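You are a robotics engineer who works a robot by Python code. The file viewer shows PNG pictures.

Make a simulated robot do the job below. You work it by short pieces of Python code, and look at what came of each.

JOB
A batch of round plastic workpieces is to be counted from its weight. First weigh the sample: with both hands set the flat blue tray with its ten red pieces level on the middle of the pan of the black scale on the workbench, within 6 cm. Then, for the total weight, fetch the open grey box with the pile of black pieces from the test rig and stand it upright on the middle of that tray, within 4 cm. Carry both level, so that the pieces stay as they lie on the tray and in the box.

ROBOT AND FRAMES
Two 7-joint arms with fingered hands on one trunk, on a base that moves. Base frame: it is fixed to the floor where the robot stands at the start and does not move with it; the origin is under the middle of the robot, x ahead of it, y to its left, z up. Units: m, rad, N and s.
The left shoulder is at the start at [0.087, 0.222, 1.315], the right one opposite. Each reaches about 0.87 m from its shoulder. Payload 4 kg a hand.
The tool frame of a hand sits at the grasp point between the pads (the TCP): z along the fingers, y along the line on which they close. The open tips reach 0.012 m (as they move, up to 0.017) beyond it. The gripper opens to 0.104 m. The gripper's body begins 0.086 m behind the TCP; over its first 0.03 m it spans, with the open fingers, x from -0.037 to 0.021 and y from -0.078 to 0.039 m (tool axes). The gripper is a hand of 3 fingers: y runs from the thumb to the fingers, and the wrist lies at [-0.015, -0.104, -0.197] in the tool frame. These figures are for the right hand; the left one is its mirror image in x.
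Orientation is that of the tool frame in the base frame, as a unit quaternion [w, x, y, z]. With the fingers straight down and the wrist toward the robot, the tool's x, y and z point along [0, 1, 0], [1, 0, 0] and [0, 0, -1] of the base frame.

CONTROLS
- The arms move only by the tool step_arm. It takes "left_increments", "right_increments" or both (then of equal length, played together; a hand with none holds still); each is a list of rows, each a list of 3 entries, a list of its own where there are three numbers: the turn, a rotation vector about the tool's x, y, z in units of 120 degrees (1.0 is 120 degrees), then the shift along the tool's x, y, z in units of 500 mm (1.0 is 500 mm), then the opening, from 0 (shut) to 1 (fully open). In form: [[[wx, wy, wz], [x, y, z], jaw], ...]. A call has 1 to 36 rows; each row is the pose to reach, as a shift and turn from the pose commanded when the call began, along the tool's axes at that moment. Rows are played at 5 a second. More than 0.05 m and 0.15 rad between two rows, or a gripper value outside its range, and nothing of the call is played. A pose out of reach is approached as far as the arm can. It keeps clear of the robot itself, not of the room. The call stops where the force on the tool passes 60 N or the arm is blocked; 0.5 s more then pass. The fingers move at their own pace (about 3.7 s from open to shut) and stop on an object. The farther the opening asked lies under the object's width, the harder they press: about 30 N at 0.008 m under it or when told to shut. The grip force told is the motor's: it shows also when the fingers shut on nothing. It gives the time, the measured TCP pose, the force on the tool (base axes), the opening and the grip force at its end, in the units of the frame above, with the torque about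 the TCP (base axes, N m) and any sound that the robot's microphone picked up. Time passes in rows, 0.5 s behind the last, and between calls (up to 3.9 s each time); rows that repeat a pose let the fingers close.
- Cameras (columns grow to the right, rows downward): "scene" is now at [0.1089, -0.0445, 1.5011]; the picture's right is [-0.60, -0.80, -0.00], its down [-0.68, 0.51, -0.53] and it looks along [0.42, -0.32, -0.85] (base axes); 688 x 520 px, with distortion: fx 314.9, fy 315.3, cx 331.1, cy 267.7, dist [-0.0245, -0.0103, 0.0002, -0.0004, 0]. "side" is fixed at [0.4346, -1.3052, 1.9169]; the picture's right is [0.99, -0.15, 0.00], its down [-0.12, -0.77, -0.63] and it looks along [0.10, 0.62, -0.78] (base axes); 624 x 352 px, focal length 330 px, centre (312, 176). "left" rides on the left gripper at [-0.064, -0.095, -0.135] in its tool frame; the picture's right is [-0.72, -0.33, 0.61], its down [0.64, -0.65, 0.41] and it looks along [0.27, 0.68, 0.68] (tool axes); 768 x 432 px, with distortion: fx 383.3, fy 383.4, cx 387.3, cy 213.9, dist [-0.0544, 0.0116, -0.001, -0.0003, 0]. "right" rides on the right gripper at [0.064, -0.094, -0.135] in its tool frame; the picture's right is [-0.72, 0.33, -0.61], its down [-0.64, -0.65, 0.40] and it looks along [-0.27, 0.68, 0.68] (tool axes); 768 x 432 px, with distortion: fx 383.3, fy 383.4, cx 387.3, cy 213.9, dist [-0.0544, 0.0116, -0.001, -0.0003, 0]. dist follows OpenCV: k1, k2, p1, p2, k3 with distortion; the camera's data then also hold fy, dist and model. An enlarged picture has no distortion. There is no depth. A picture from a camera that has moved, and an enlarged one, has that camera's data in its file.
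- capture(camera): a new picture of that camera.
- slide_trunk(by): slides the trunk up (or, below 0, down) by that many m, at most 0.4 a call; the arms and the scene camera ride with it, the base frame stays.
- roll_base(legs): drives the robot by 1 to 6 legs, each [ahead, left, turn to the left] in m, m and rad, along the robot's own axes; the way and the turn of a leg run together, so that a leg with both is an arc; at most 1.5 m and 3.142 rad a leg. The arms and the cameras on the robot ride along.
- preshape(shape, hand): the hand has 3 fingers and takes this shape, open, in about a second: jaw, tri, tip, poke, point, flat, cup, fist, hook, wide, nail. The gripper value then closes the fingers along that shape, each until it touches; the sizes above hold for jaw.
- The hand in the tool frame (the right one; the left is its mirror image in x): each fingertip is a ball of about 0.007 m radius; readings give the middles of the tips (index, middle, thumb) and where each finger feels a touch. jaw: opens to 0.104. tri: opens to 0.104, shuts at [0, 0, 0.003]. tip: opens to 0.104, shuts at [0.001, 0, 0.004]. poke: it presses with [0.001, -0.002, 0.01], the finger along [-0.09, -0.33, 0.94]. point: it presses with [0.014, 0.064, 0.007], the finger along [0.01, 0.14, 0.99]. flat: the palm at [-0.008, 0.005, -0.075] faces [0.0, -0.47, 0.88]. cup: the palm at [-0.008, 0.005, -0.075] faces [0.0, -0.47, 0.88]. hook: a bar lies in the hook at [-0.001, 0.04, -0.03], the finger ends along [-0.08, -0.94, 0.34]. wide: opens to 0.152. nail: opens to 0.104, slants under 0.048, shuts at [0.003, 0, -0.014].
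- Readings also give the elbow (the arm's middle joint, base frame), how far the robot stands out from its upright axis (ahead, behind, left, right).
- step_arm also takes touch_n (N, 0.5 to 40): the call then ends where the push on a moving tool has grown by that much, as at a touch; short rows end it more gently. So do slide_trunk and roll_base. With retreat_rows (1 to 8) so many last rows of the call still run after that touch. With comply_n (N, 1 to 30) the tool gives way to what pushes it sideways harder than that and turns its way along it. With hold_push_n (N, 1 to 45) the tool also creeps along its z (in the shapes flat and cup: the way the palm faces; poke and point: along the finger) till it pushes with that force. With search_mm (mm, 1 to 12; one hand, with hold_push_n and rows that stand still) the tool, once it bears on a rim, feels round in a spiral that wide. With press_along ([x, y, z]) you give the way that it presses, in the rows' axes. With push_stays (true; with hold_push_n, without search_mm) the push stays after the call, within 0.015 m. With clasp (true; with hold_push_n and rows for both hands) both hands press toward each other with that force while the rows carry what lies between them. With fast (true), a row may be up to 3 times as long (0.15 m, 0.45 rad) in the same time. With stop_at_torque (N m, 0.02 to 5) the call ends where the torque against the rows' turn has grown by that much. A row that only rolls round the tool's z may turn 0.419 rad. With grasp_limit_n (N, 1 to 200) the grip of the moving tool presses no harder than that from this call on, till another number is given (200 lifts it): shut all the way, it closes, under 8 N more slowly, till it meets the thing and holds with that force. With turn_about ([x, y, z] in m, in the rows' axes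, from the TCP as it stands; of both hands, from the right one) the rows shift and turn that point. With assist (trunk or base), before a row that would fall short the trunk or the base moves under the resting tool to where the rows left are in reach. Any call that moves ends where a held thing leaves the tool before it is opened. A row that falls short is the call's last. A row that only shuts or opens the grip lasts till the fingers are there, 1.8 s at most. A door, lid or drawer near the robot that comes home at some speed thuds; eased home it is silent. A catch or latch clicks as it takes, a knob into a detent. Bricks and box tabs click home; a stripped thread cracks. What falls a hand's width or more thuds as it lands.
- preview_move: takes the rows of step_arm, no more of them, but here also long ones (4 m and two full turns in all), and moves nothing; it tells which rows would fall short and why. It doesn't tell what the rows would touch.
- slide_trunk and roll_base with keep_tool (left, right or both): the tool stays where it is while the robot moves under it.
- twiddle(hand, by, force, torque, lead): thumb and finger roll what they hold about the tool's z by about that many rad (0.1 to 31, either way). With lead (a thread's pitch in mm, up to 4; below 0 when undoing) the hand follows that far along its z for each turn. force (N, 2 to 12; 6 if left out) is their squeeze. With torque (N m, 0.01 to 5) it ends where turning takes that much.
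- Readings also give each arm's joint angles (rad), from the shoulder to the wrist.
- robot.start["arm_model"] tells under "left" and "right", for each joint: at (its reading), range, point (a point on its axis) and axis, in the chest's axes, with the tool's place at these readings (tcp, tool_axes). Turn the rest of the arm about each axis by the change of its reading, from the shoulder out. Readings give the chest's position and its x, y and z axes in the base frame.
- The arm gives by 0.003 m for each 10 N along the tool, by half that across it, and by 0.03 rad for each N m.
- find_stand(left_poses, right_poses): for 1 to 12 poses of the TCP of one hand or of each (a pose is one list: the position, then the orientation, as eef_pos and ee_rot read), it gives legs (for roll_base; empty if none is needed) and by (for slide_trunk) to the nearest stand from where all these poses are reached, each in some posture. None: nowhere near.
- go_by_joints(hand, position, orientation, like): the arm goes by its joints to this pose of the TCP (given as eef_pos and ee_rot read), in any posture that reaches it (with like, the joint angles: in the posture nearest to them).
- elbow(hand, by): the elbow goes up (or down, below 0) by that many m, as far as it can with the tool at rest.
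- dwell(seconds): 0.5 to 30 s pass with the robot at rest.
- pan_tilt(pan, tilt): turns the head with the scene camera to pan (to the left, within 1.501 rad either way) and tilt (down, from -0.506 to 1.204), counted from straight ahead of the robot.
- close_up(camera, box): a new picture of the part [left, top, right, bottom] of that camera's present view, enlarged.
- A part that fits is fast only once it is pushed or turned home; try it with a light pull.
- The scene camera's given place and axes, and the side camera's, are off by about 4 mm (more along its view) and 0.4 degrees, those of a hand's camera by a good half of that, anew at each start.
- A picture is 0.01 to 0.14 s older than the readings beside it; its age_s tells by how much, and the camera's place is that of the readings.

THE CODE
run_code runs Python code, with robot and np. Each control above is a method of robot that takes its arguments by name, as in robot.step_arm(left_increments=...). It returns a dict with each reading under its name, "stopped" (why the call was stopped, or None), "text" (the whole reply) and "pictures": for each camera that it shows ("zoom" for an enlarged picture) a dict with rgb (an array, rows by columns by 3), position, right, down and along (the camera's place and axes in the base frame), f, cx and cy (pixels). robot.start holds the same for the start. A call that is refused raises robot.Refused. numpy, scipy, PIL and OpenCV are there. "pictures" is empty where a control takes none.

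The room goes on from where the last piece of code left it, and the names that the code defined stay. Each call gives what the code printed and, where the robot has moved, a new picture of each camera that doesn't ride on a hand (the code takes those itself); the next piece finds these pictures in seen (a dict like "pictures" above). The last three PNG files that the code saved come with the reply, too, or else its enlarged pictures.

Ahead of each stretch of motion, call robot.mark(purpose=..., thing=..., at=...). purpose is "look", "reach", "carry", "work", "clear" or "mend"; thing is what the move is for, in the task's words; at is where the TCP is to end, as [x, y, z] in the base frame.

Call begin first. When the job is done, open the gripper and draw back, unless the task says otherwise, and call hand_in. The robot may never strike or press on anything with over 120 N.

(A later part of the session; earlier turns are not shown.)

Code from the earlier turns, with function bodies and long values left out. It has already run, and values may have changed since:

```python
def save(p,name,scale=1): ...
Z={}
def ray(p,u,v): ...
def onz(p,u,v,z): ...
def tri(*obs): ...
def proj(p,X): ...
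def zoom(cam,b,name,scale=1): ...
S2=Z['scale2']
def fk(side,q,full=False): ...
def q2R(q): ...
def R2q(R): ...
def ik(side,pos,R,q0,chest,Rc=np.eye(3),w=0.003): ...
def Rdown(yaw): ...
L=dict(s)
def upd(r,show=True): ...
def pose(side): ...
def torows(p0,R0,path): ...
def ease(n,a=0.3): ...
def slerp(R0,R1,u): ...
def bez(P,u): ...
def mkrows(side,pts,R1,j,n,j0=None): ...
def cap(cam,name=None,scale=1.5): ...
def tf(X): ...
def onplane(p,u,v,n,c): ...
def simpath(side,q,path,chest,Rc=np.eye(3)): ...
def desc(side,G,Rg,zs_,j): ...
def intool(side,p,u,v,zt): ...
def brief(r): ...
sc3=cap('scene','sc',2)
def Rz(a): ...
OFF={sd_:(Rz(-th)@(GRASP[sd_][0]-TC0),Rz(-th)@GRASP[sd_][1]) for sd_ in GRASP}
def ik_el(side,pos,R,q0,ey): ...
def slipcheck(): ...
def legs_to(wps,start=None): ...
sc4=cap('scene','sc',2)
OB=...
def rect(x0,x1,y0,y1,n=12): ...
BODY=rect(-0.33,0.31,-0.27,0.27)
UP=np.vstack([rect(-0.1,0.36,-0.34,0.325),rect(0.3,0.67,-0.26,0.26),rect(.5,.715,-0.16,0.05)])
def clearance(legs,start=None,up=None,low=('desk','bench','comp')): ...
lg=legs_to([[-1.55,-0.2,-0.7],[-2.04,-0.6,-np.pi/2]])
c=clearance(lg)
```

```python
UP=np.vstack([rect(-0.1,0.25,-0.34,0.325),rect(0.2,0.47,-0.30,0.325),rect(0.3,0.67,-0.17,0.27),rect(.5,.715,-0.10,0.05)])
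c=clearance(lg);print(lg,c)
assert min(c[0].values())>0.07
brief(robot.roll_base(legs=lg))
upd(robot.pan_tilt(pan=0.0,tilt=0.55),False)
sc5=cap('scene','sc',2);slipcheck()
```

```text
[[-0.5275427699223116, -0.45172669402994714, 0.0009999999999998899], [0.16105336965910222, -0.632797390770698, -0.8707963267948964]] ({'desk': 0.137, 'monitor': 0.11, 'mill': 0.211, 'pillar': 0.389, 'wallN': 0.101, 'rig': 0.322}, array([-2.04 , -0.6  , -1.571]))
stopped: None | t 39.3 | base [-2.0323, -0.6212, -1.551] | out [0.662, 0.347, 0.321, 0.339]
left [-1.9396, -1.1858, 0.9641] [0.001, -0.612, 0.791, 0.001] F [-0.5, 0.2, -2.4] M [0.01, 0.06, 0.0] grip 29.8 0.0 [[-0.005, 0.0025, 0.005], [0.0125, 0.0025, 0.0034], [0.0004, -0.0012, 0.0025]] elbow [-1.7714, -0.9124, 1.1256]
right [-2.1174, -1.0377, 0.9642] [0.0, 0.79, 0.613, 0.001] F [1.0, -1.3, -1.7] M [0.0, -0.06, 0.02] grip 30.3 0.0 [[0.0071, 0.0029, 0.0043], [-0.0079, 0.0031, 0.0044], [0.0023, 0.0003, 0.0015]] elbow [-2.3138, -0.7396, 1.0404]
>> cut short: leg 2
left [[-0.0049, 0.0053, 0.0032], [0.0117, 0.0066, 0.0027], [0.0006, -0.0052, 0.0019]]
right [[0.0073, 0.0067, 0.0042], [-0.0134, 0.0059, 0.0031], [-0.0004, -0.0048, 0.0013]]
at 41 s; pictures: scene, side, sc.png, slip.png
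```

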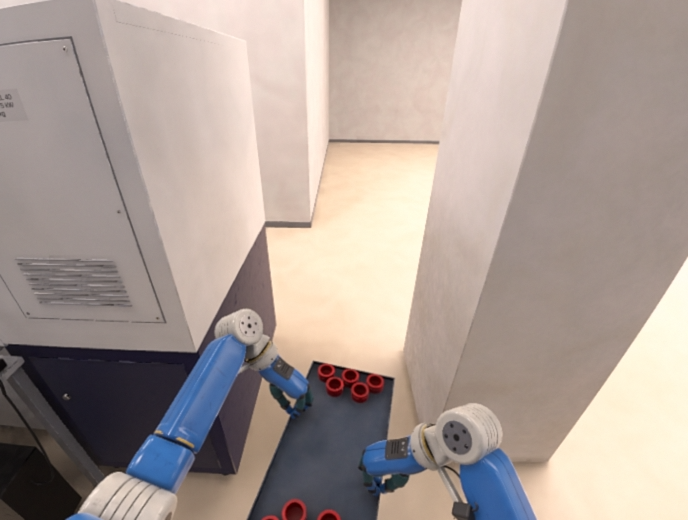

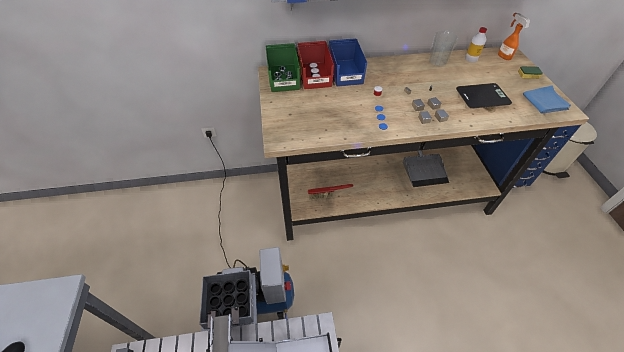

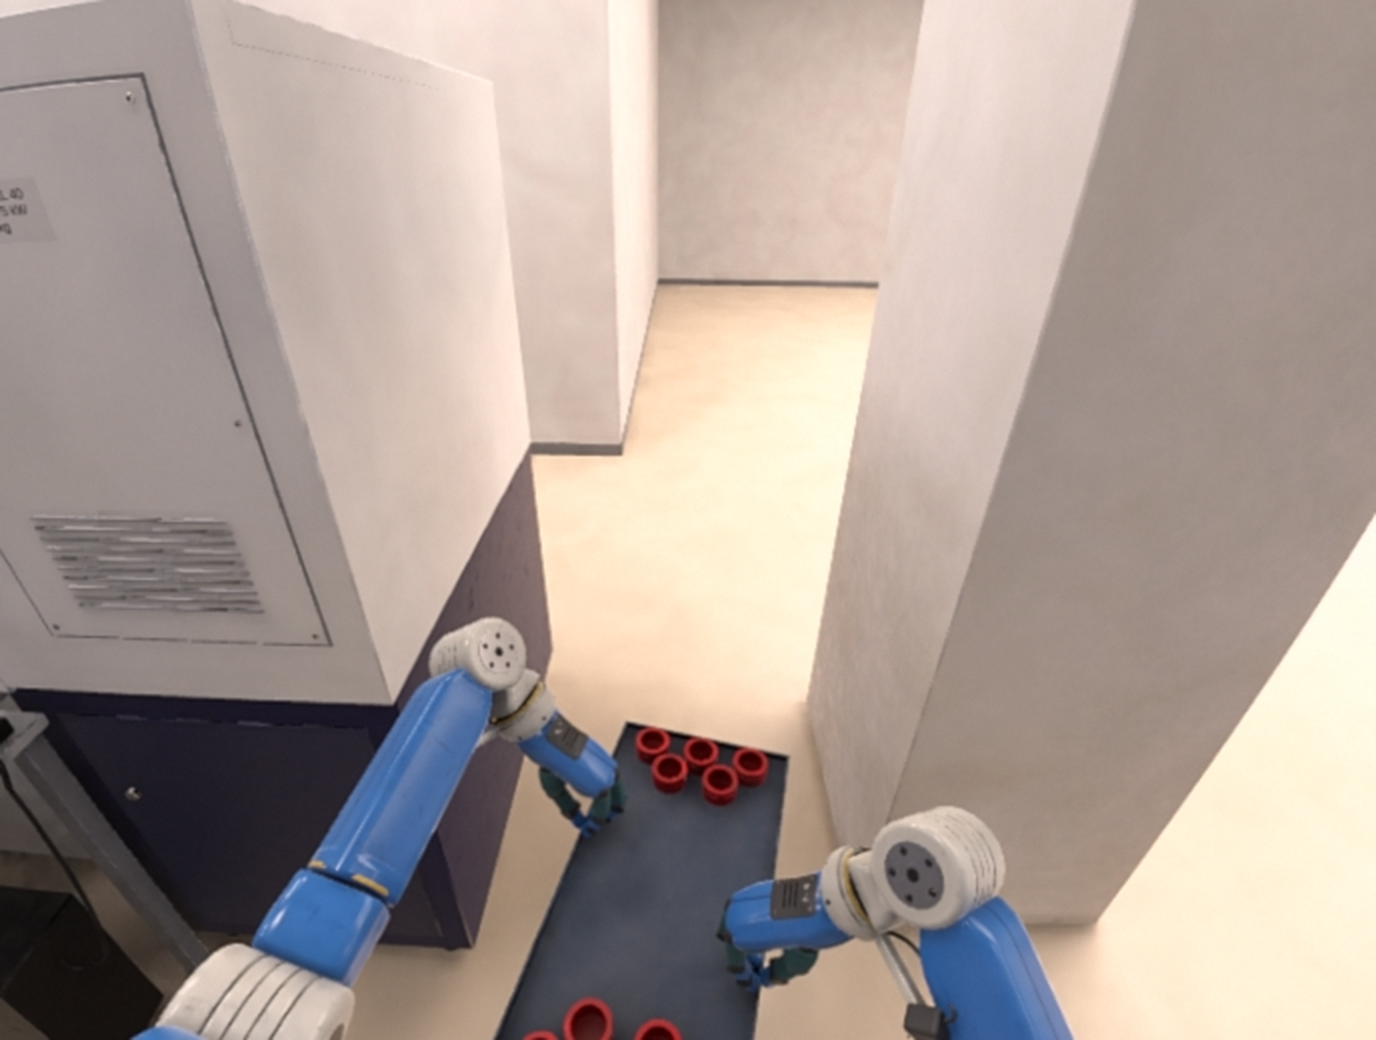

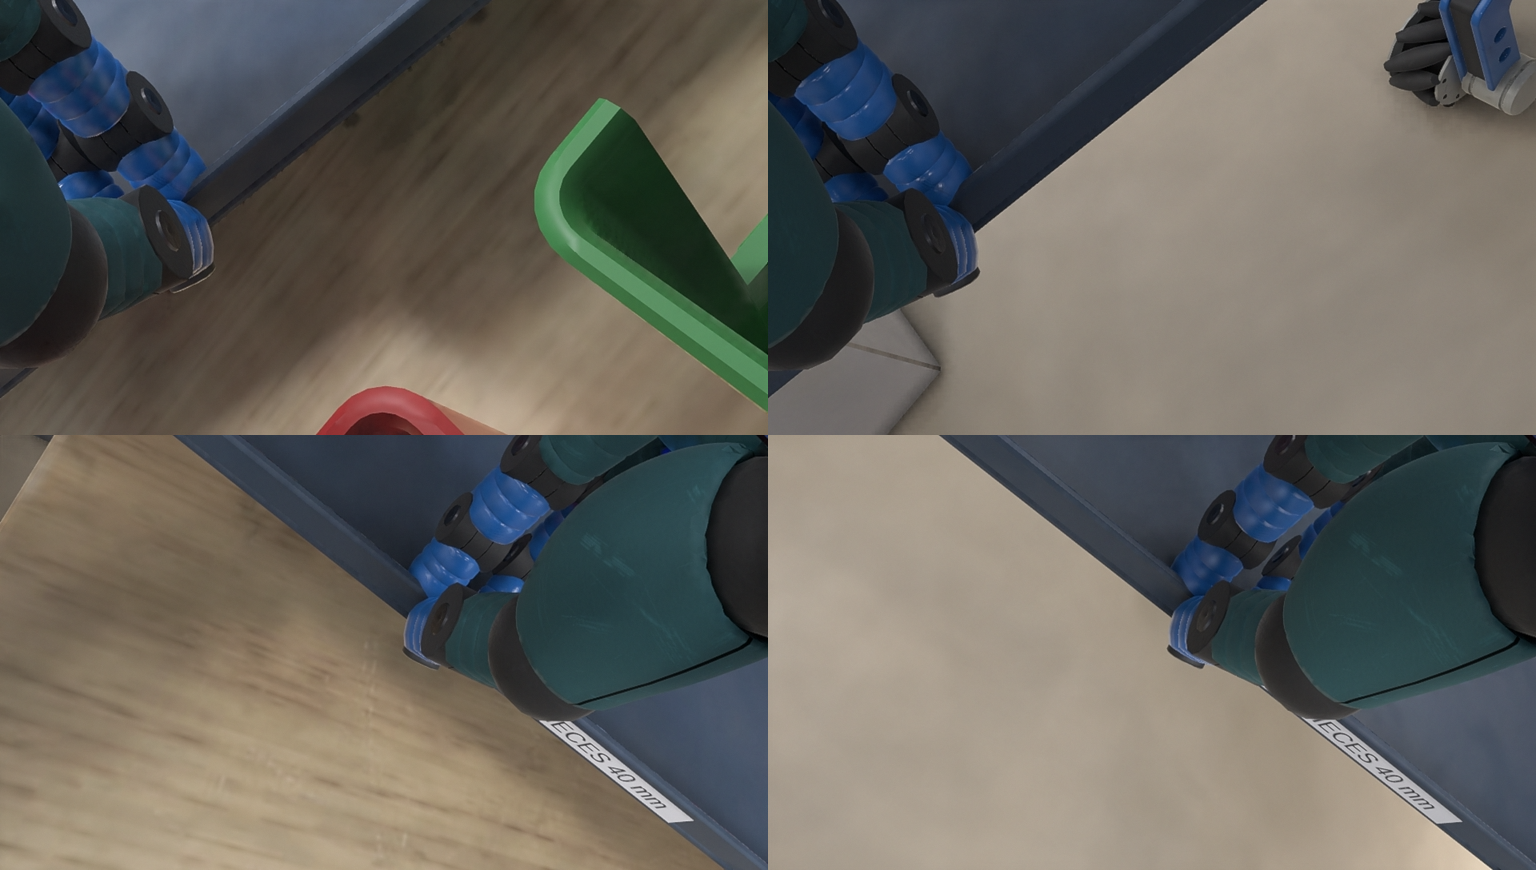

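```python
print(L.keys())
print('mill near',tri((sc3,1183/2,625/2),(sc5,391/2,705/2),(sc4,630/2,565/2)))
print('mill far',onz(sc5,531/2,445/2,0.865),onz(sc5,492/2,82/2,1.718),onz(sc5,391/2,705/2,0.865))
print('pillar',onz(sc5,807/2,702/2,0),onz(sc5,1096/2,922/2,0),onplane(sc5,1000/2,470/2,np.array([0,1,0]),-1.58),onplane(sc5,860/2,400/2,np.array([0,1,0]),-2.3))
print('wall',onz(sc5,622/2,455/2,0),onz(sc5,535/2,454/2,0))
```

```text
dict_keys(['stopped', 'text', 'time', 'left_eef_pos', 'left_ee_rot', 'left_ft_force', 'left_torque', 'left_finger_gap', 'left_gripper_force', 'left_shape', 'left_fingertips', 'left_joint angles', 'left_elbow', 'right_eef_pos', 'right_ee_rot', 'right_ft_force', 'right_torque', 'right_finger_gap', 'right_gripper_force', 'right_shape', 'right_fingertips', 'right_joint angles', 'right_elbow', 'trunk travel left (down, up)', 'robot x, y, heading', 'stands out', 'chest position', 'chest axes', 'head pan, tilt', 'pictures', 'arm_model', "left joints allow a turn about the tool's z of", "right joints allow a turn about the tool's z of", 'left_touch', 'stopped in row 11 (left hand)', 'stopped in row 4 (right hand)', 'left_mean force', 'right_mean force', 'right_touch', 'cut short'])
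mill near (array([-1.6009, -1.4398,  0.8647]), [0.0032, 0.0011, 0.0042])
mill far [-1.62270758 -2.42661932  0.865     ] [-1.64323258 -2.35930781  1.718     ] [-1.6021164  -1.43836094  0.865     ]
pillar [-2.48978561 -2.28468162  0.        ] [-3.07848448e+00 -1.56402430e+00 -2.22044605e-16] [-2.4954932  -1.58        1.20260976] [-2.49932128 -2.3         1.05025808]
wall [-1.71768654 -4.26940702  0.        ] [-1.18610238e+00 -4.27468810e+00  2.22044605e-16]
at 41 s; pictures: none, as the robot has not moved
```

```python
OB['mill']=[-1.62,-0.85,-2.45,-1.44];OB['pillar']=[-3.1,-2.49,-2.3,-1.56]
for w in([-2.042,-1.65,-np.pi/2],[-2.042,-2.85,-np.pi/2]):
    lg=legs_to([w]);c=clearance(lg);print(lg,c);assert min(c[0].values())>0.055
    r=brief(robot.roll_base(legs=lg));assert r['stopped'] is None
upd(robot.pan_tilt(pan=1.15,tilt=0.4),False)
sc6=cap('scene','sc',2);slipcheck()
```

```text
[[1.0286684095364342, -0.020082907188173328, -0.0197963267948964]] ({'mill': 0.082, 'pillar': 0.108}, array([-2.042, -1.65 , -1.571]))
stopped: None | t 47.0 | base [-2.0525, -1.6501, -1.586] | out [0.663, 0.345, 0.322, 0.338]
left [-1.9721, -2.2145, 0.9633] [0.001, -0.601, 0.8, 0.002] F [-0.2, 0.3, -2.8] M [0.01, 0.01, -0.01] grip 30.2 0.0006 [[-0.0057, 0.002, 0.0023], [0.0117, 0.0019, 0.0033], [-0.0008, -0.0012, 0.0023]] elbow [-1.7962, -1.9441, 1.1221]
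right [-2.1462, -2.0612, 0.963] [0.001, 0.799, 0.601, 0.001] F [1.0, -1.5, -2.4] M [0.0, -0.03, 0.05] grip 29.0 0.0 [[0.0073, 0.002, 0.0037], [-0.0078, 0.0022, 0.0041], [0.0004, -0.0013, 0.0028]] elbow [-2.3311, -1.7565, 1.0418]
[[1.1997970673849996, 0.01962124148090549, 0.01520367320510374]] ({'mill': 0.101, 'pillar': 0.094}, array([-2.042, -2.85 , -1.571]))
stopped: None | t 53.7 | base [-2.0234, -2.8606, -1.552] | out [0.662, 0.347, 0.322, 0.338]
left [-1.9262, -3.4291, 0.9627] [0.002, -0.614, 0.789, 0.001] F [-1.0, 0.5, -2.2] M [0.02, 0.03, -0.02] grip 29.8 0.0009 [[-0.0061, 0.0017, 0.0028], [0.0125, 0.0014, 0.0036], [0.0002, -0.0003, 0.0017]] elbow [-1.7624, -3.1557, 1.1229]
right [-2.1062, -3.2827, 0.9638] [0.001, 0.788, 0.615, 0.001] F [1.7, -0.7, -2.2] M [0.0, -0.06, 0.07] grip 29.7 0.0 [[0.0085, 0.0021, 0.0045], [-0.0126, 0.0036, 0.004], [0.0022, -0.0019, 0.0012]] elbow [-2.3005, -2.9818, 1.0431]
left [[-0.0059, 0.0062, 0.0035], [0.0141, 0.0061, 0.0031], [-0.0001, -0.0065, 0.0017]]
right [[0.0055, 0.0059, 0.0024], [-0.0059, 0.0069, 0.0042], [0.0, -0.0056, 0.0022]]
at 55 s; pictures: scene, side, sc.png, slip.png
```

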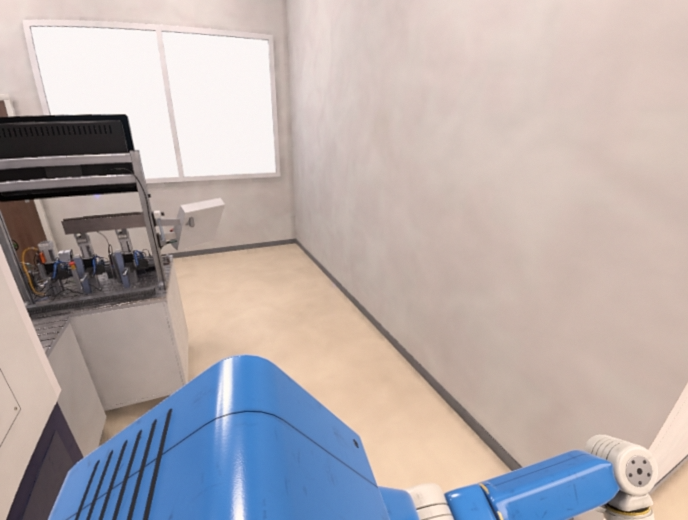

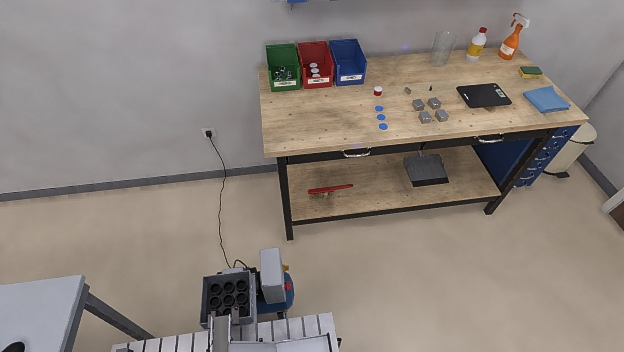

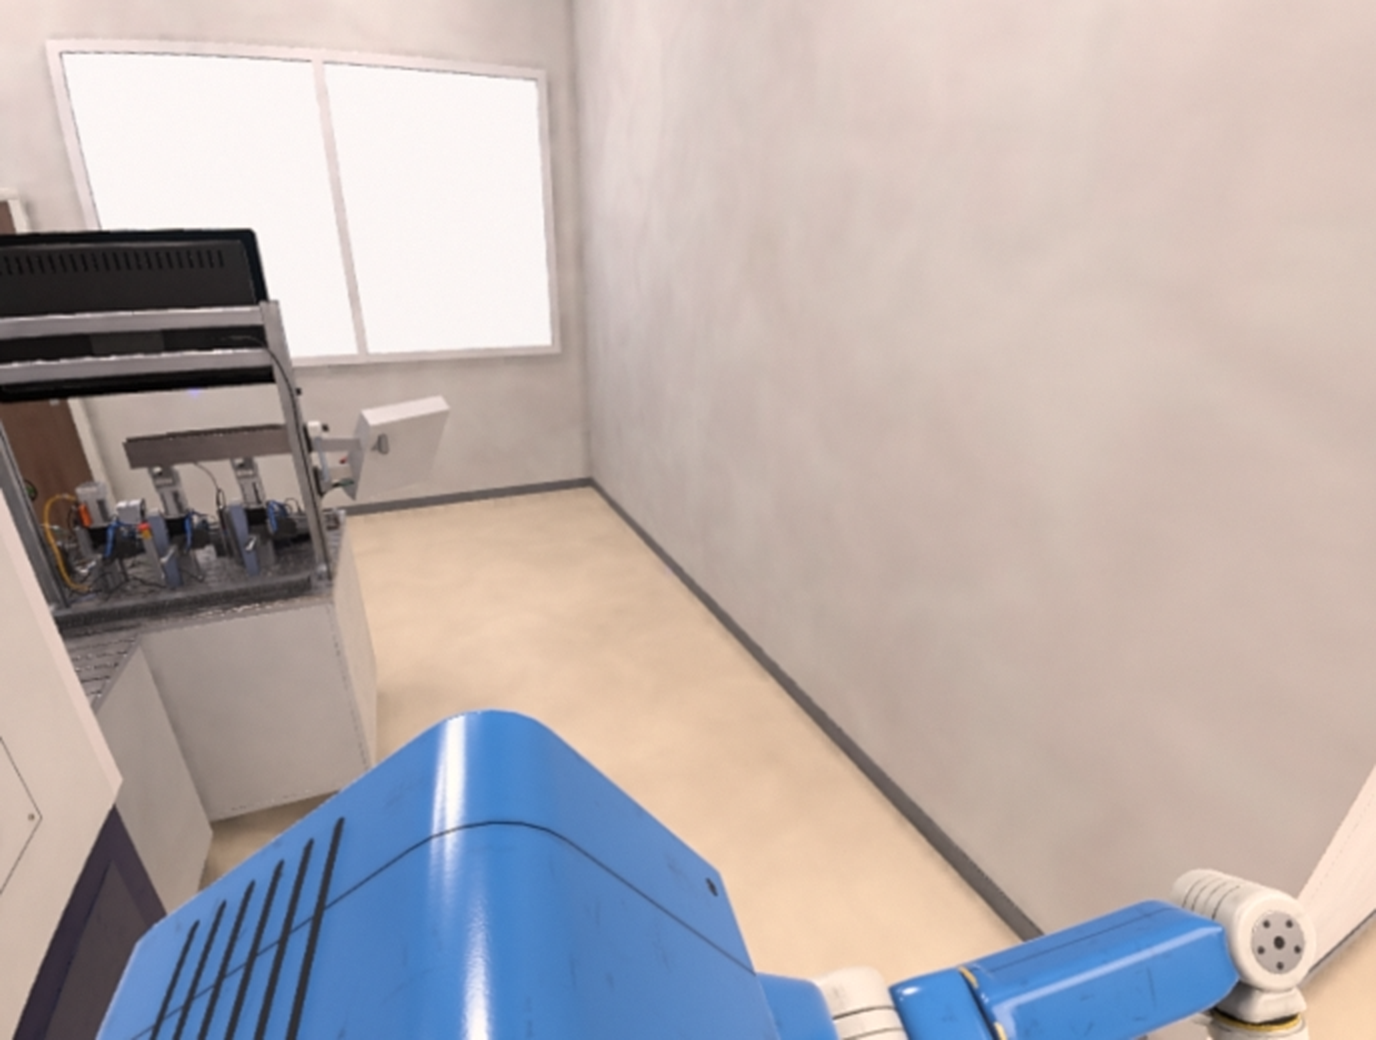

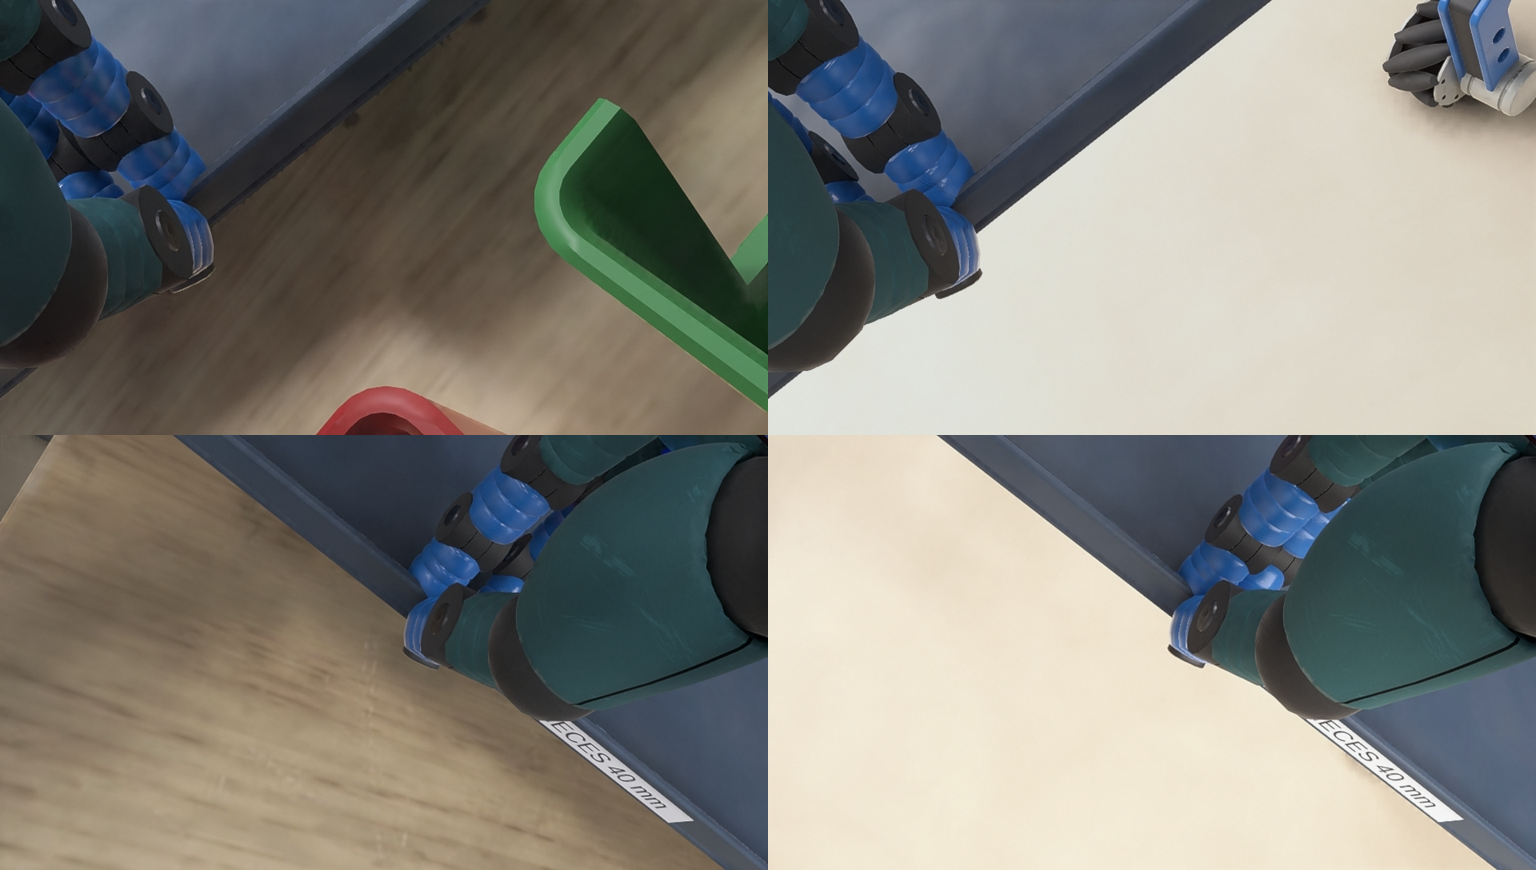

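```python
print('panel',tri((sc6,449/2,409/2),(sc3,590/2,338/2)),[onplane(sc6,449/2,409/2,np.array([1,0,0]),x).round(2) for x in(-.2,0,.3)],'wall',onz(sc6,900/2,820/2,0),onz(sc6,700/2,600/2,0),'rig',onz(sc6,332/2,590/2,.78),onz(sc6,346/2,512/2,.78))
OB['panel']=[-0.25,0.35,-3.15,-2.6];OB['rig']=[-0.17,0.63,-2.7,-0.97]
lg=legs_to([[-1.25,-3.68,0],[-0.5,-3.68,0]]);print(lg,clearance(lg))
lg2=legs_to([[0.7,-3.68,0],[1.55,-2.85,np.pi/2],[1.55,-1.5,np.pi/2]],start=[-.5,-3.68,0]);print(lg2,clearance(lg2,start=[-.5,-3.68,0]))
```

```text
panel (array([-0.0725, -3.0857,  1.2103]), [0.0313, 0.0313]) [array([-0.2 , -3.08,  1.27]), array([ 0.  , -3.09,  1.23]), array([ 0.3 , -3.12,  1.17])] wall [-0.87543697 -4.2184469   0.        ] [ 0.67163729 -4.26781935  0.        ] rig [-0.14253813 -2.70530451  0.78      ] [ 0.52132344 -2.71736374  0.78      ]
[[1.2474009362700513, -0.04776147563961677, 1.5519999999999996], [0.75, 0.0, 0.0]] ({'mill': 0.176, 'pillar': 0.324, 'wallS': 0.176, 'panel': 0.205}, array([-0.5 , -3.68, -0.  ]))
[[1.2, 0.0, 0.0], [1.3194689145077132, -0.015707963267948908, 1.5707963267948966], [1.35, 2.997602166487923e-16, 0.0]] ({'wallS': 0.215, 'panel': 0.205}, array([ 1.55 , -1.5  ,  1.571]))
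at 55 s; pictures: none, as the robot has not moved
```

```python
def drive(wps,mind=0.08,**kw):
    lg=legs_to(wps);c=clearance(lg,**kw);print(np.round(lg,3).tolist(),c);assert min(list(c[0].values())+[9])>mind
    r=brief(robot.roll_base(legs=lg));assert r['stopped'] is None
drive([[-1.25,-3.68,0]])
drive([[0.1,-3.68,0]])
sc7=cap('scene','sc',1);slipcheck()
```

```text
[[1.247, -0.048, 1.552]] ({'mill': 0.176, 'pillar': 0.324, 'wallS': 0.176, 'panel': 0.42}, array([-1.25, -3.68, -0.  ]))
stopped: None | t 62.1 | base [-1.2659, -3.6645, 0.008] | out [0.662, 0.326, 0.322, 0.338]
left [-0.6991, -3.5733, 0.9633] [-0.001, 0.991, -0.132, -0.001] F [-1.7, -1.5, -1.8] M [-0.03, 0.02, -0.1] grip 29.2 0.0 [[-0.0052, 0.0025, 0.0043], [0.0127, 0.0021, 0.0031], [-0.0001, -0.0008, 0.0024]] elbow [-0.9706, -3.3986, 1.1238]
right [-0.8482, -3.7487, 0.9645] [0.0, 0.13, 0.991, 0.001] F [1.3, 1.0, -1.9] M [0.03, 0.01, 0.07] grip 30.6 0.0 [[0.0067, 0.0017, 0.0043], [-0.0114, 0.0018, 0.0047], [0.0017, -0.0012, 0.0014]] elbow [-1.1513, -3.9412, 1.0407]
>> cut short: leg 1
[[1.366, -0.021, -0.008]] ({'wallS': 0.22, 'panel': 0.192}, array([ 0.1 , -3.68, -0.  ]))
stopped: None | t 68.8 | base [0.1068, -3.6696, 0.009] | out [0.662, 0.346, 0.322, 0.338]
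left [0.6711, -3.5794, 0.9635] [0.0, 0.992, -0.13, -0.002] F [-0.1, -0.3, -3.0] M [-0.03, 0.0, -0.02] grip 29.6 0.0 [[-0.006, 0.0018, 0.0044], [0.0116, 0.0017, 0.0028], [-0.0001, -0.0012, 0.0013]] elbow [0.3986, -3.4111, 1.1204]
right [0.5222, -3.7566, 0.9644] [0.0, 0.129, 0.992, 0.001] F [0.5, -0.1, -2.5] M [0.03, -0.04, 0.06] grip 30.2 0.0 [[0.0063, 0.0019, 0.0044], [-0.0102, 0.0014, 0.004], [0.0003, -0.0013, 0.0024]] elbow [0.2208, -3.9466, 1.0428]
left [[-0.0058, 0.0063, 0.004], [0.0122, 0.0057, 0.0034], [-0.0001, -0.0065, 0.0017]]
right [[0.0058, 0.0054, 0.003], [-0.0108, 0.0078, 0.0039], [-0.0009, -0.0048, 0.0024]]
at 69 s; pictures: scene, side, sc.png, slip.png
```

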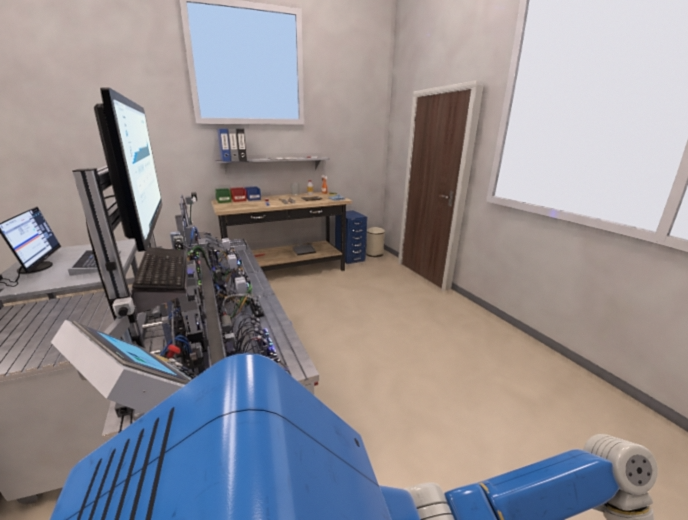

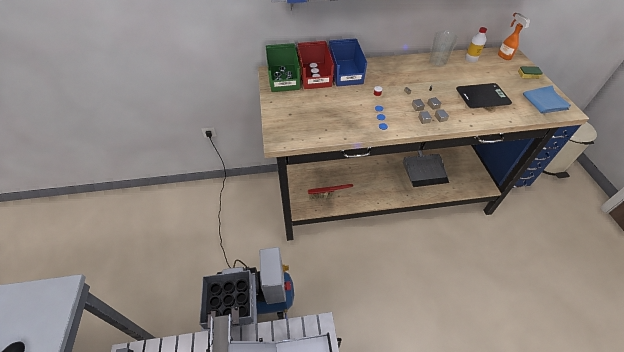

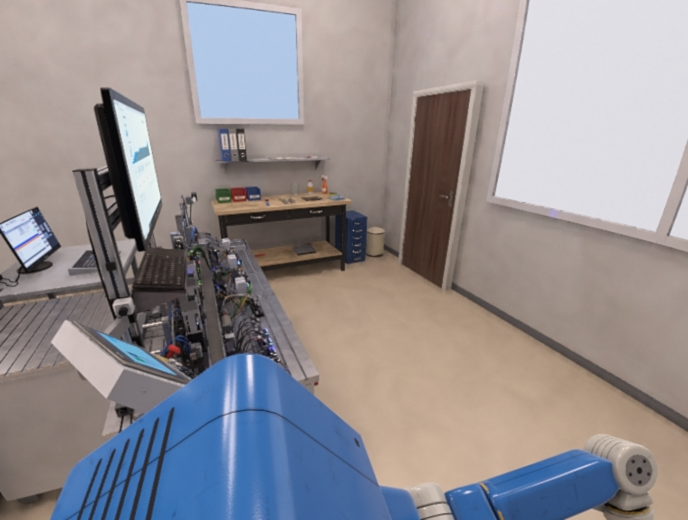

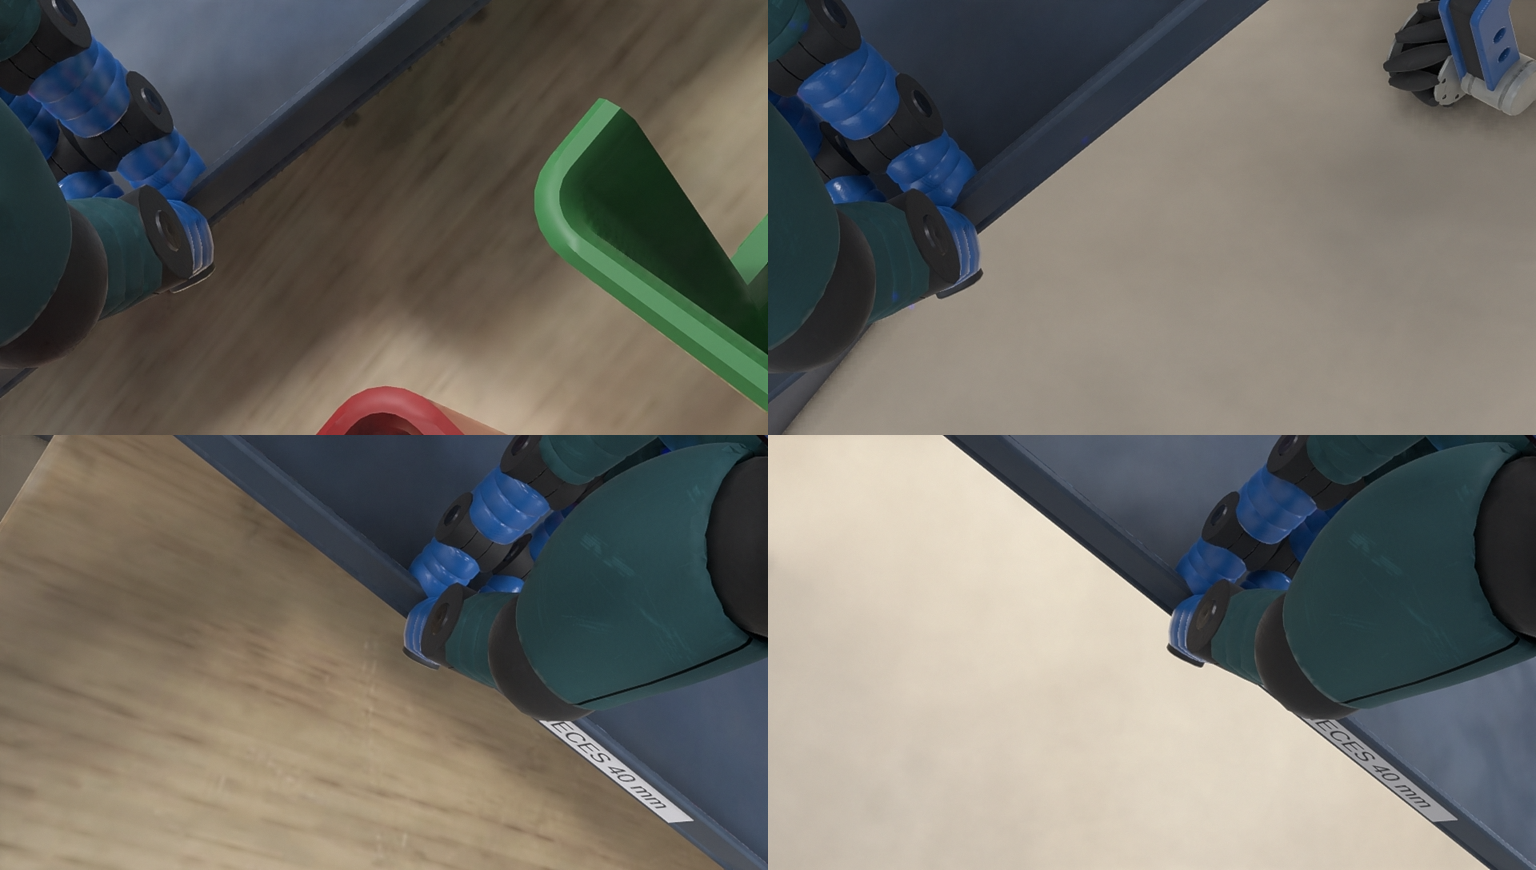

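```python
OB['rig']=[-0.17,0.62,-2.72,-0.97]
drive([[0.6,-3.66,0],[1.43,-2.85,np.pi/2],[1.43,-2.0,np.pi/2],[1.43,-1.12,np.pi/2]])
upd(robot.pan_tilt(pan=0,tilt=0.85),False)
sc8=cap('scene','sc',1);slipcheck()
u,v=proj(sc8,[1.45,-0.13,0.92])[0];zoom('scene',[int(u-70),int(v-52),int(u+70),int(v+52)],'s_scale',2)
```

```text
[[0.493, 0.007, -0.009], [1.288, -0.016, 1.571], [0.85, 0.0, 0.0], [0.88, 0.0, 0.0]] ({'rig': 0.485, 'wallS': 0.23, 'bench': 0.47, 'panel': 0.188}, array([ 1.43 , -1.12 ,  1.571]))
stopped: None | t 86.4 | base [1.5954, -1.1467, 1.503] | out [0.661, 0.331, 0.322, 0.338]
left [1.5475, -0.577, 0.9644] [0.001, 0.816, 0.578, 0.0] F [0.1, 0.6, -2.4] M [0.01, -0.02, -0.06] grip 30.8 0.0004 [[-0.0051, 0.0018, 0.0043], [0.0101, 0.0018, 0.0033], [0.0004, -0.0008, 0.0022]] elbow [1.3566, -0.8363, 1.1213]
right [1.7126, -0.7401, 0.9644] [-0.001, -0.579, 0.816, 0.001] F [2.1, -1.3, -1.8] M [0.03, 0.02, 0.05] grip 29.3 0.0 [[0.0039, 0.002, 0.0043], [-0.0118, 0.003, 0.0037], [-0.0008, -0.0011, 0.0018]] elbow [1.8784, -1.0517, 1.0453]
>> cut short: leg 2
left [[-0.0043, 0.0061, 0.0038], [0.0101, 0.0056, 0.0022], [-0.0003, -0.005, 0.0026]]
right [[0.004, 0.0057, 0.0035], [-0.0119, 0.0064, 0.0043], [-0.0013, -0.0051, 0.0018]]
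at 88 s; pictures: scene, side, sc.png, slip.png, s_scale.png
```

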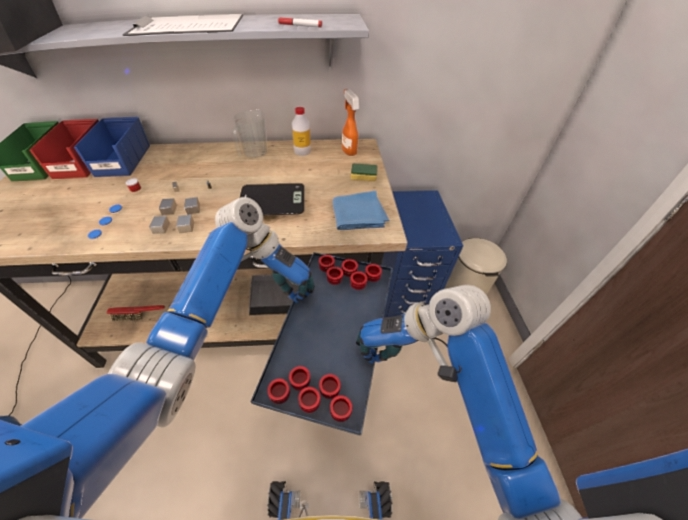

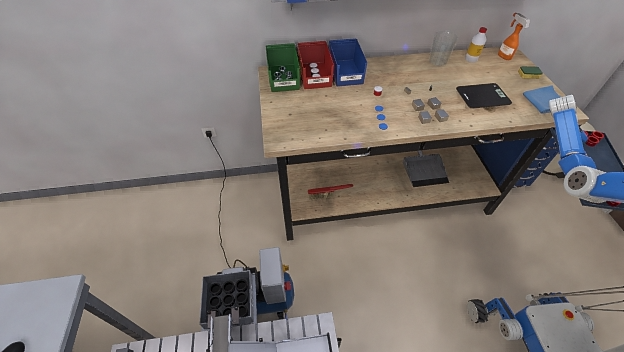

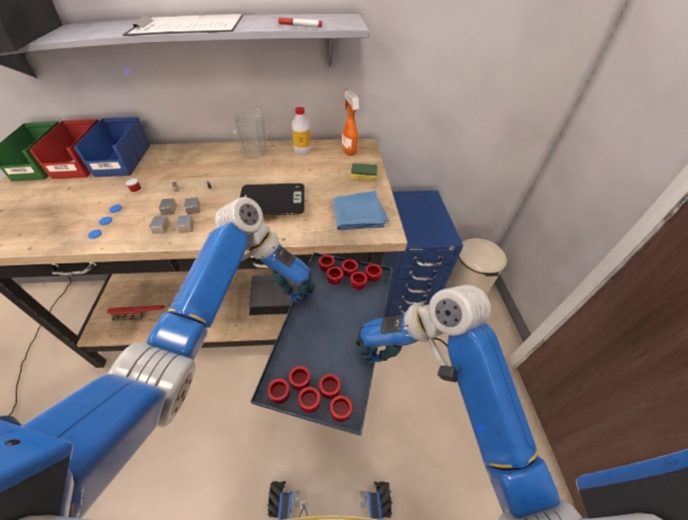

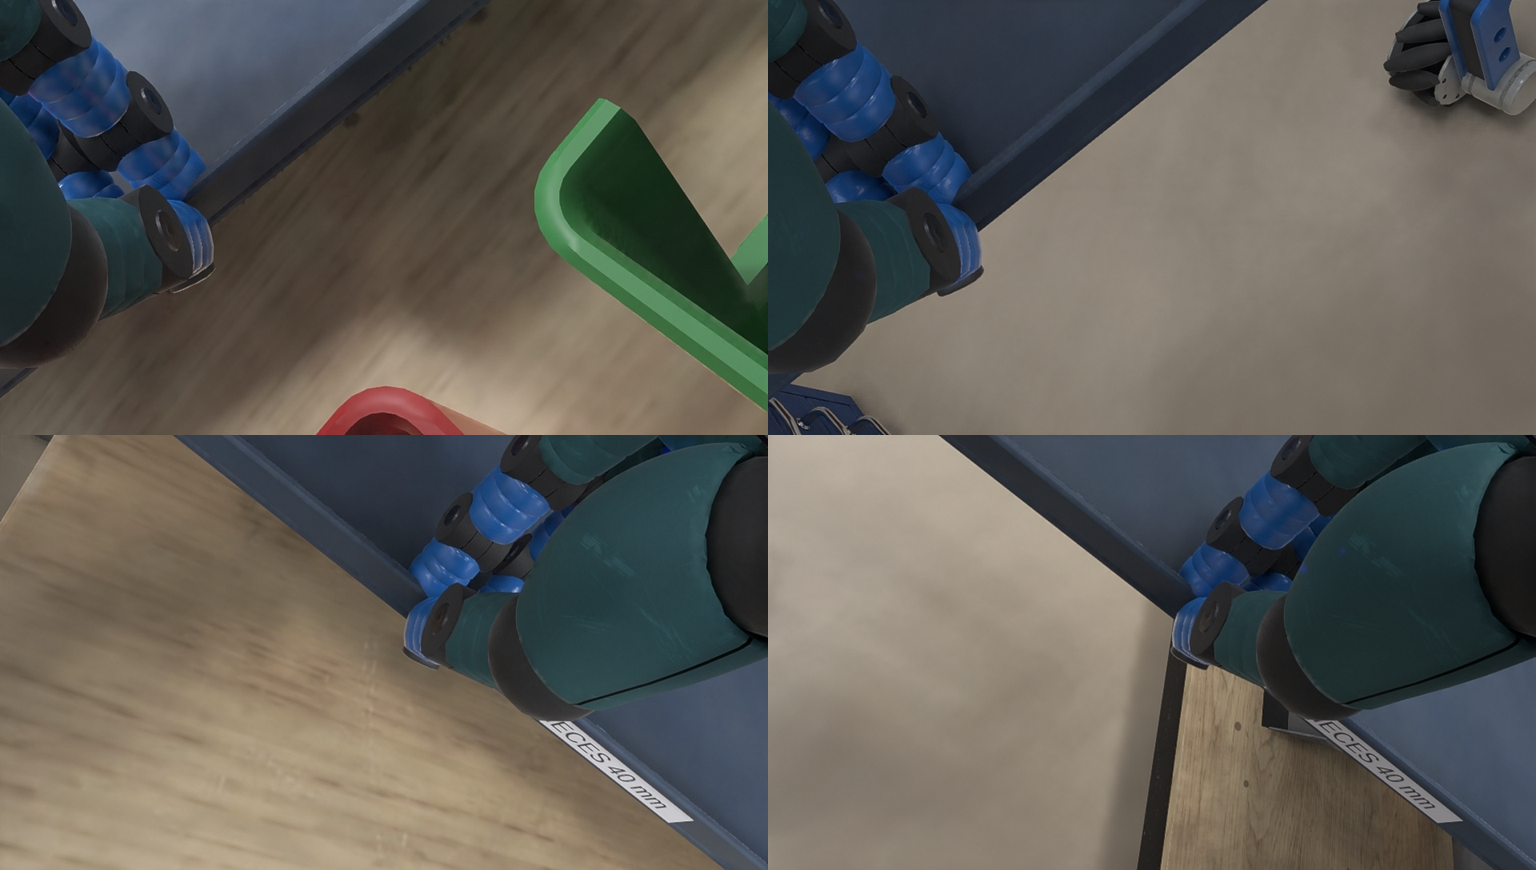

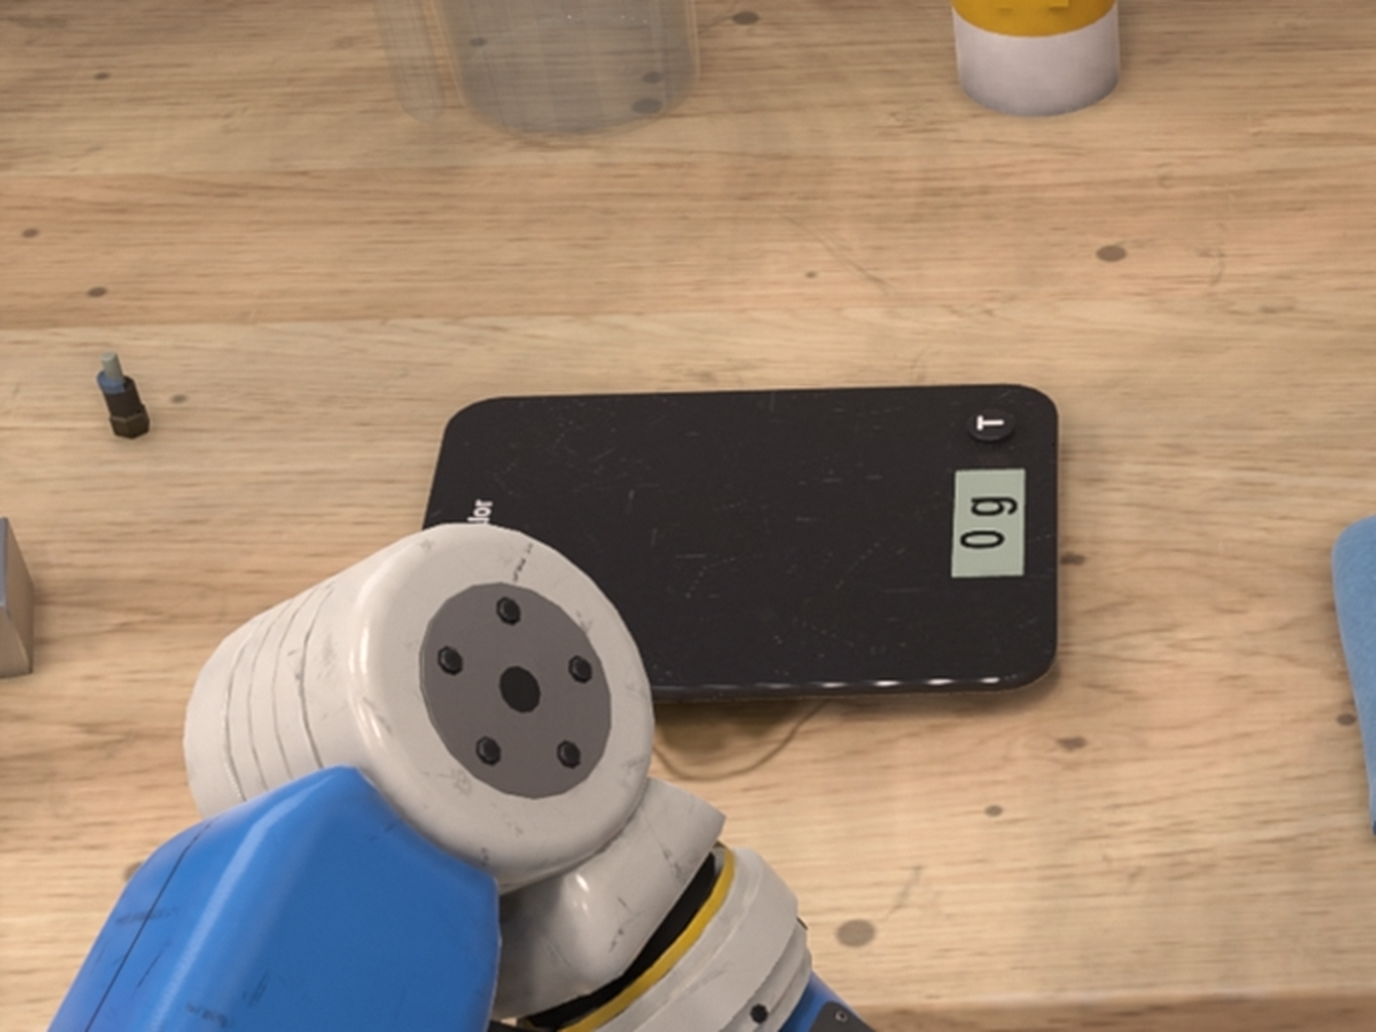

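```python
SS=Z['s_scale']
print('T',tri((S2,788/2,231/2),(SS,990/2,423/2)))
for a,b in(((790,290),(955,470)),((864,283),(1025,469)),((889,413),(952,577)),((964,406),(1024,575))): print(tri((S2,a[0]/2,a[1]/2),(SS,b[0]/2,b[1]/2)))
for n,(u,v) in dict(back1=(520,397),back2=(1000,384),left=(435,470),right=(1057,520),front=(830,686),Tl=(966,425),Tr=(1015,424)).items(): print(n,onz(SS,u/2,v/2,0.920).round(4))
print('jug',onz(SS,580/2,137/2,.9),'bench edge',onz(SS,1200/2,995/2,.9))
print('beam',onz(sc8,230,347,0.15),onz(sc8,230,341,0.2),'leg',onz(sc8,100,366,0))
```

```text
T (array([ 1.549 , -0.0693,  0.919 ]), [0.0023, 0.0023])
(array([ 1.5366, -0.0952,  0.9177]), [0.0022, 0.0022])
(array([ 1.5613, -0.0946,  0.9167]), [0.0024, 0.0024])
(array([ 1.5361, -0.1554,  0.9172]), [0.0026, 0.0026])
(array([ 1.5606, -0.1549,  0.9164]), [0.0026, 0.0026])
back1 [ 1.3795 -0.0473  0.92  ]
back2 [ 1.5526 -0.0509  0.92  ]
left [ 1.3542 -0.09    0.92  ]
right [ 1.5723 -0.1338  0.92  ]
front [ 1.4973 -0.2183  0.92  ]
Tl [ 1.5405 -0.0755  0.92  ]
Tr [ 1.5579 -0.0761  0.92  ]
jug [1.37823956 0.16744861 0.9       ] bench edge [ 1.61202974 -0.34879926  0.9       ]
beam [ 1.15743395 -0.26577971  0.15      ] [ 1.16882488 -0.26058067  0.2       ] leg [ 0.43627578 -0.25660362  0.        ]
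at 88 s; pictures: none, as the robot has not moved
```

```python
OB['bench']=[0.38,1.88,-0.28,0.31]
robot.mark(purpose='carry',thing='flat blue tray',at=[1.532,-0.18,0.935])
drive([[1.425,-0.68,np.pi/2]],mind=0.06)
def traypose():
    pl,Rl=pose('left');pr,Rr=pose('right')
    a=np.mean([np.arctan2(*(R@OFF[s_][1].T)[[1,0],0]) for s_,R in(('left',Rl),('right',Rr))])
    return (pl-Rz(a)@OFF['left'][0]+pr-Rz(a)@OFF['right'][0])/2,a
print(traypose())
```

```text
[[0.461, 0.186, 0.068]] ({'wallN': 0.29, 'bench': 0.09}, array([ 1.425, -0.68 ,  1.571]))
stopped: None | t 91.8 | base [1.422, -0.6776, 1.565] | out [0.661, 0.335, 0.322, 0.338]
left [1.3423, -0.1105, 0.9639] [0.001, 0.798, 0.603, 0.0] F [-0.6, 0.4, -1.9] M [0.01, -0.01, -0.02] grip 29.9 0.0004 [[-0.005, 0.0021, 0.0031], [0.0102, 0.0022, 0.0021], [-0.0001, -0.001, 0.0019]] elbow [1.1695, -0.3799, 1.1223]
right [1.5164, -0.2639, 0.9637] [-0.001, -0.604, 0.797, 0.001] F [0.1, -0.3, -2.3] M [-0.03, 0.05, 0.0] grip 29.8 0.0 [[0.0056, 0.0022, 0.0029], [-0.0144, 0.0018, 0.0027], [-0.0012, -0.0011, 0.0022]] elbow [1.7035, -0.5682, 1.0443]
(array([ 1.42857949, -0.18672437,  0.94945   ]), np.float64(1.294280860389736))
at 92 s; pictures: scene, side
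```

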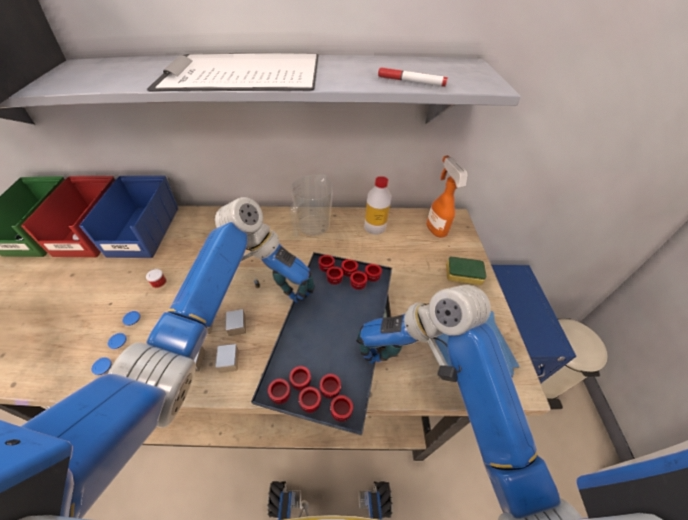

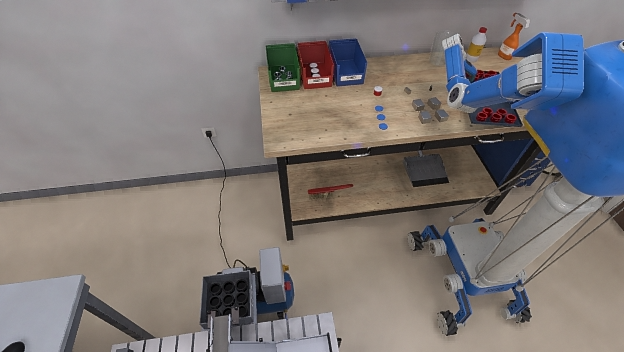

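```python
def rigid_rows(c0,dp,da,us,j=0.0):
    out={}
    for sd_ in('left','right'):
        p0,R0=pose(sd_)
        out[sd_+'_increments']=torows(p0,R0,[(c0+np.array(dp)*u+Rz(da*u)@(p0-c0),Rz(da*u)@R0,j) for u in us])
    return out
c0,a0=traypose()
rows=rigid_rows(c0,np.array([1.425,-0.131,0.931])-c0,np.pi/2-a0,ease(13,0.4))
pv=robot.preview_move(**rows)['text'];print(pv);assert pv.startswith('every row')
brief(robot.step_arm(**rows));print(traypose())
r3=cap('right');l3=cap('left');zoom('scene',[240,215,440,415],'s_tray3',2)
```

```text
every row is in reach
left fingertips at the last pose, as now bent (base frame): [[1.327, -0.087, 0.942], [1.327, -0.072, 0.943], [1.316, -0.082, 0.944]]
right fingertips at the last pose, as now bent (base frame): [[1.526, -0.186, 0.944], [1.525, -0.167, 0.944], [1.537, -0.179, 0.945]]
stopped: None | t 94.8 | base [1.4221, -0.6776, 1.565] | out [0.656, 0.335, 0.339, 0.371]
left [1.321, -0.0819, 0.9449] [0.001, 0.708, 0.707, 0.001] F [1.9, -1.1, -2.6] M [-0.02, -0.03, -0.13] grip 29.9 0.0002 [[-0.006, 0.0023, 0.0041], [0.0136, 0.0025, 0.0025], [0.0006, -0.0011, 0.0022]] elbow [1.1546, -0.3849, 1.1209]
right [1.5304, -0.1811, 0.9462] [-0.001, -0.706, 0.708, -0.001] F [-1.5, 1.3, -2.6] M [0.01, 0.05, -0.02] grip 30.3 0.0 [[0.0056, 0.0016, 0.004], [-0.0109, 0.0018, 0.0041], [-0.001, -0.0013, 0.0023]] elbow [1.728, -0.4683, 1.0762]
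(array([ 1.42482976, -0.1312498 ,  0.9312    ]), np.float64(1.5673586827449684))
at 95 s; pictures: scene, side, right.png, left.png, s_tray3.png
```

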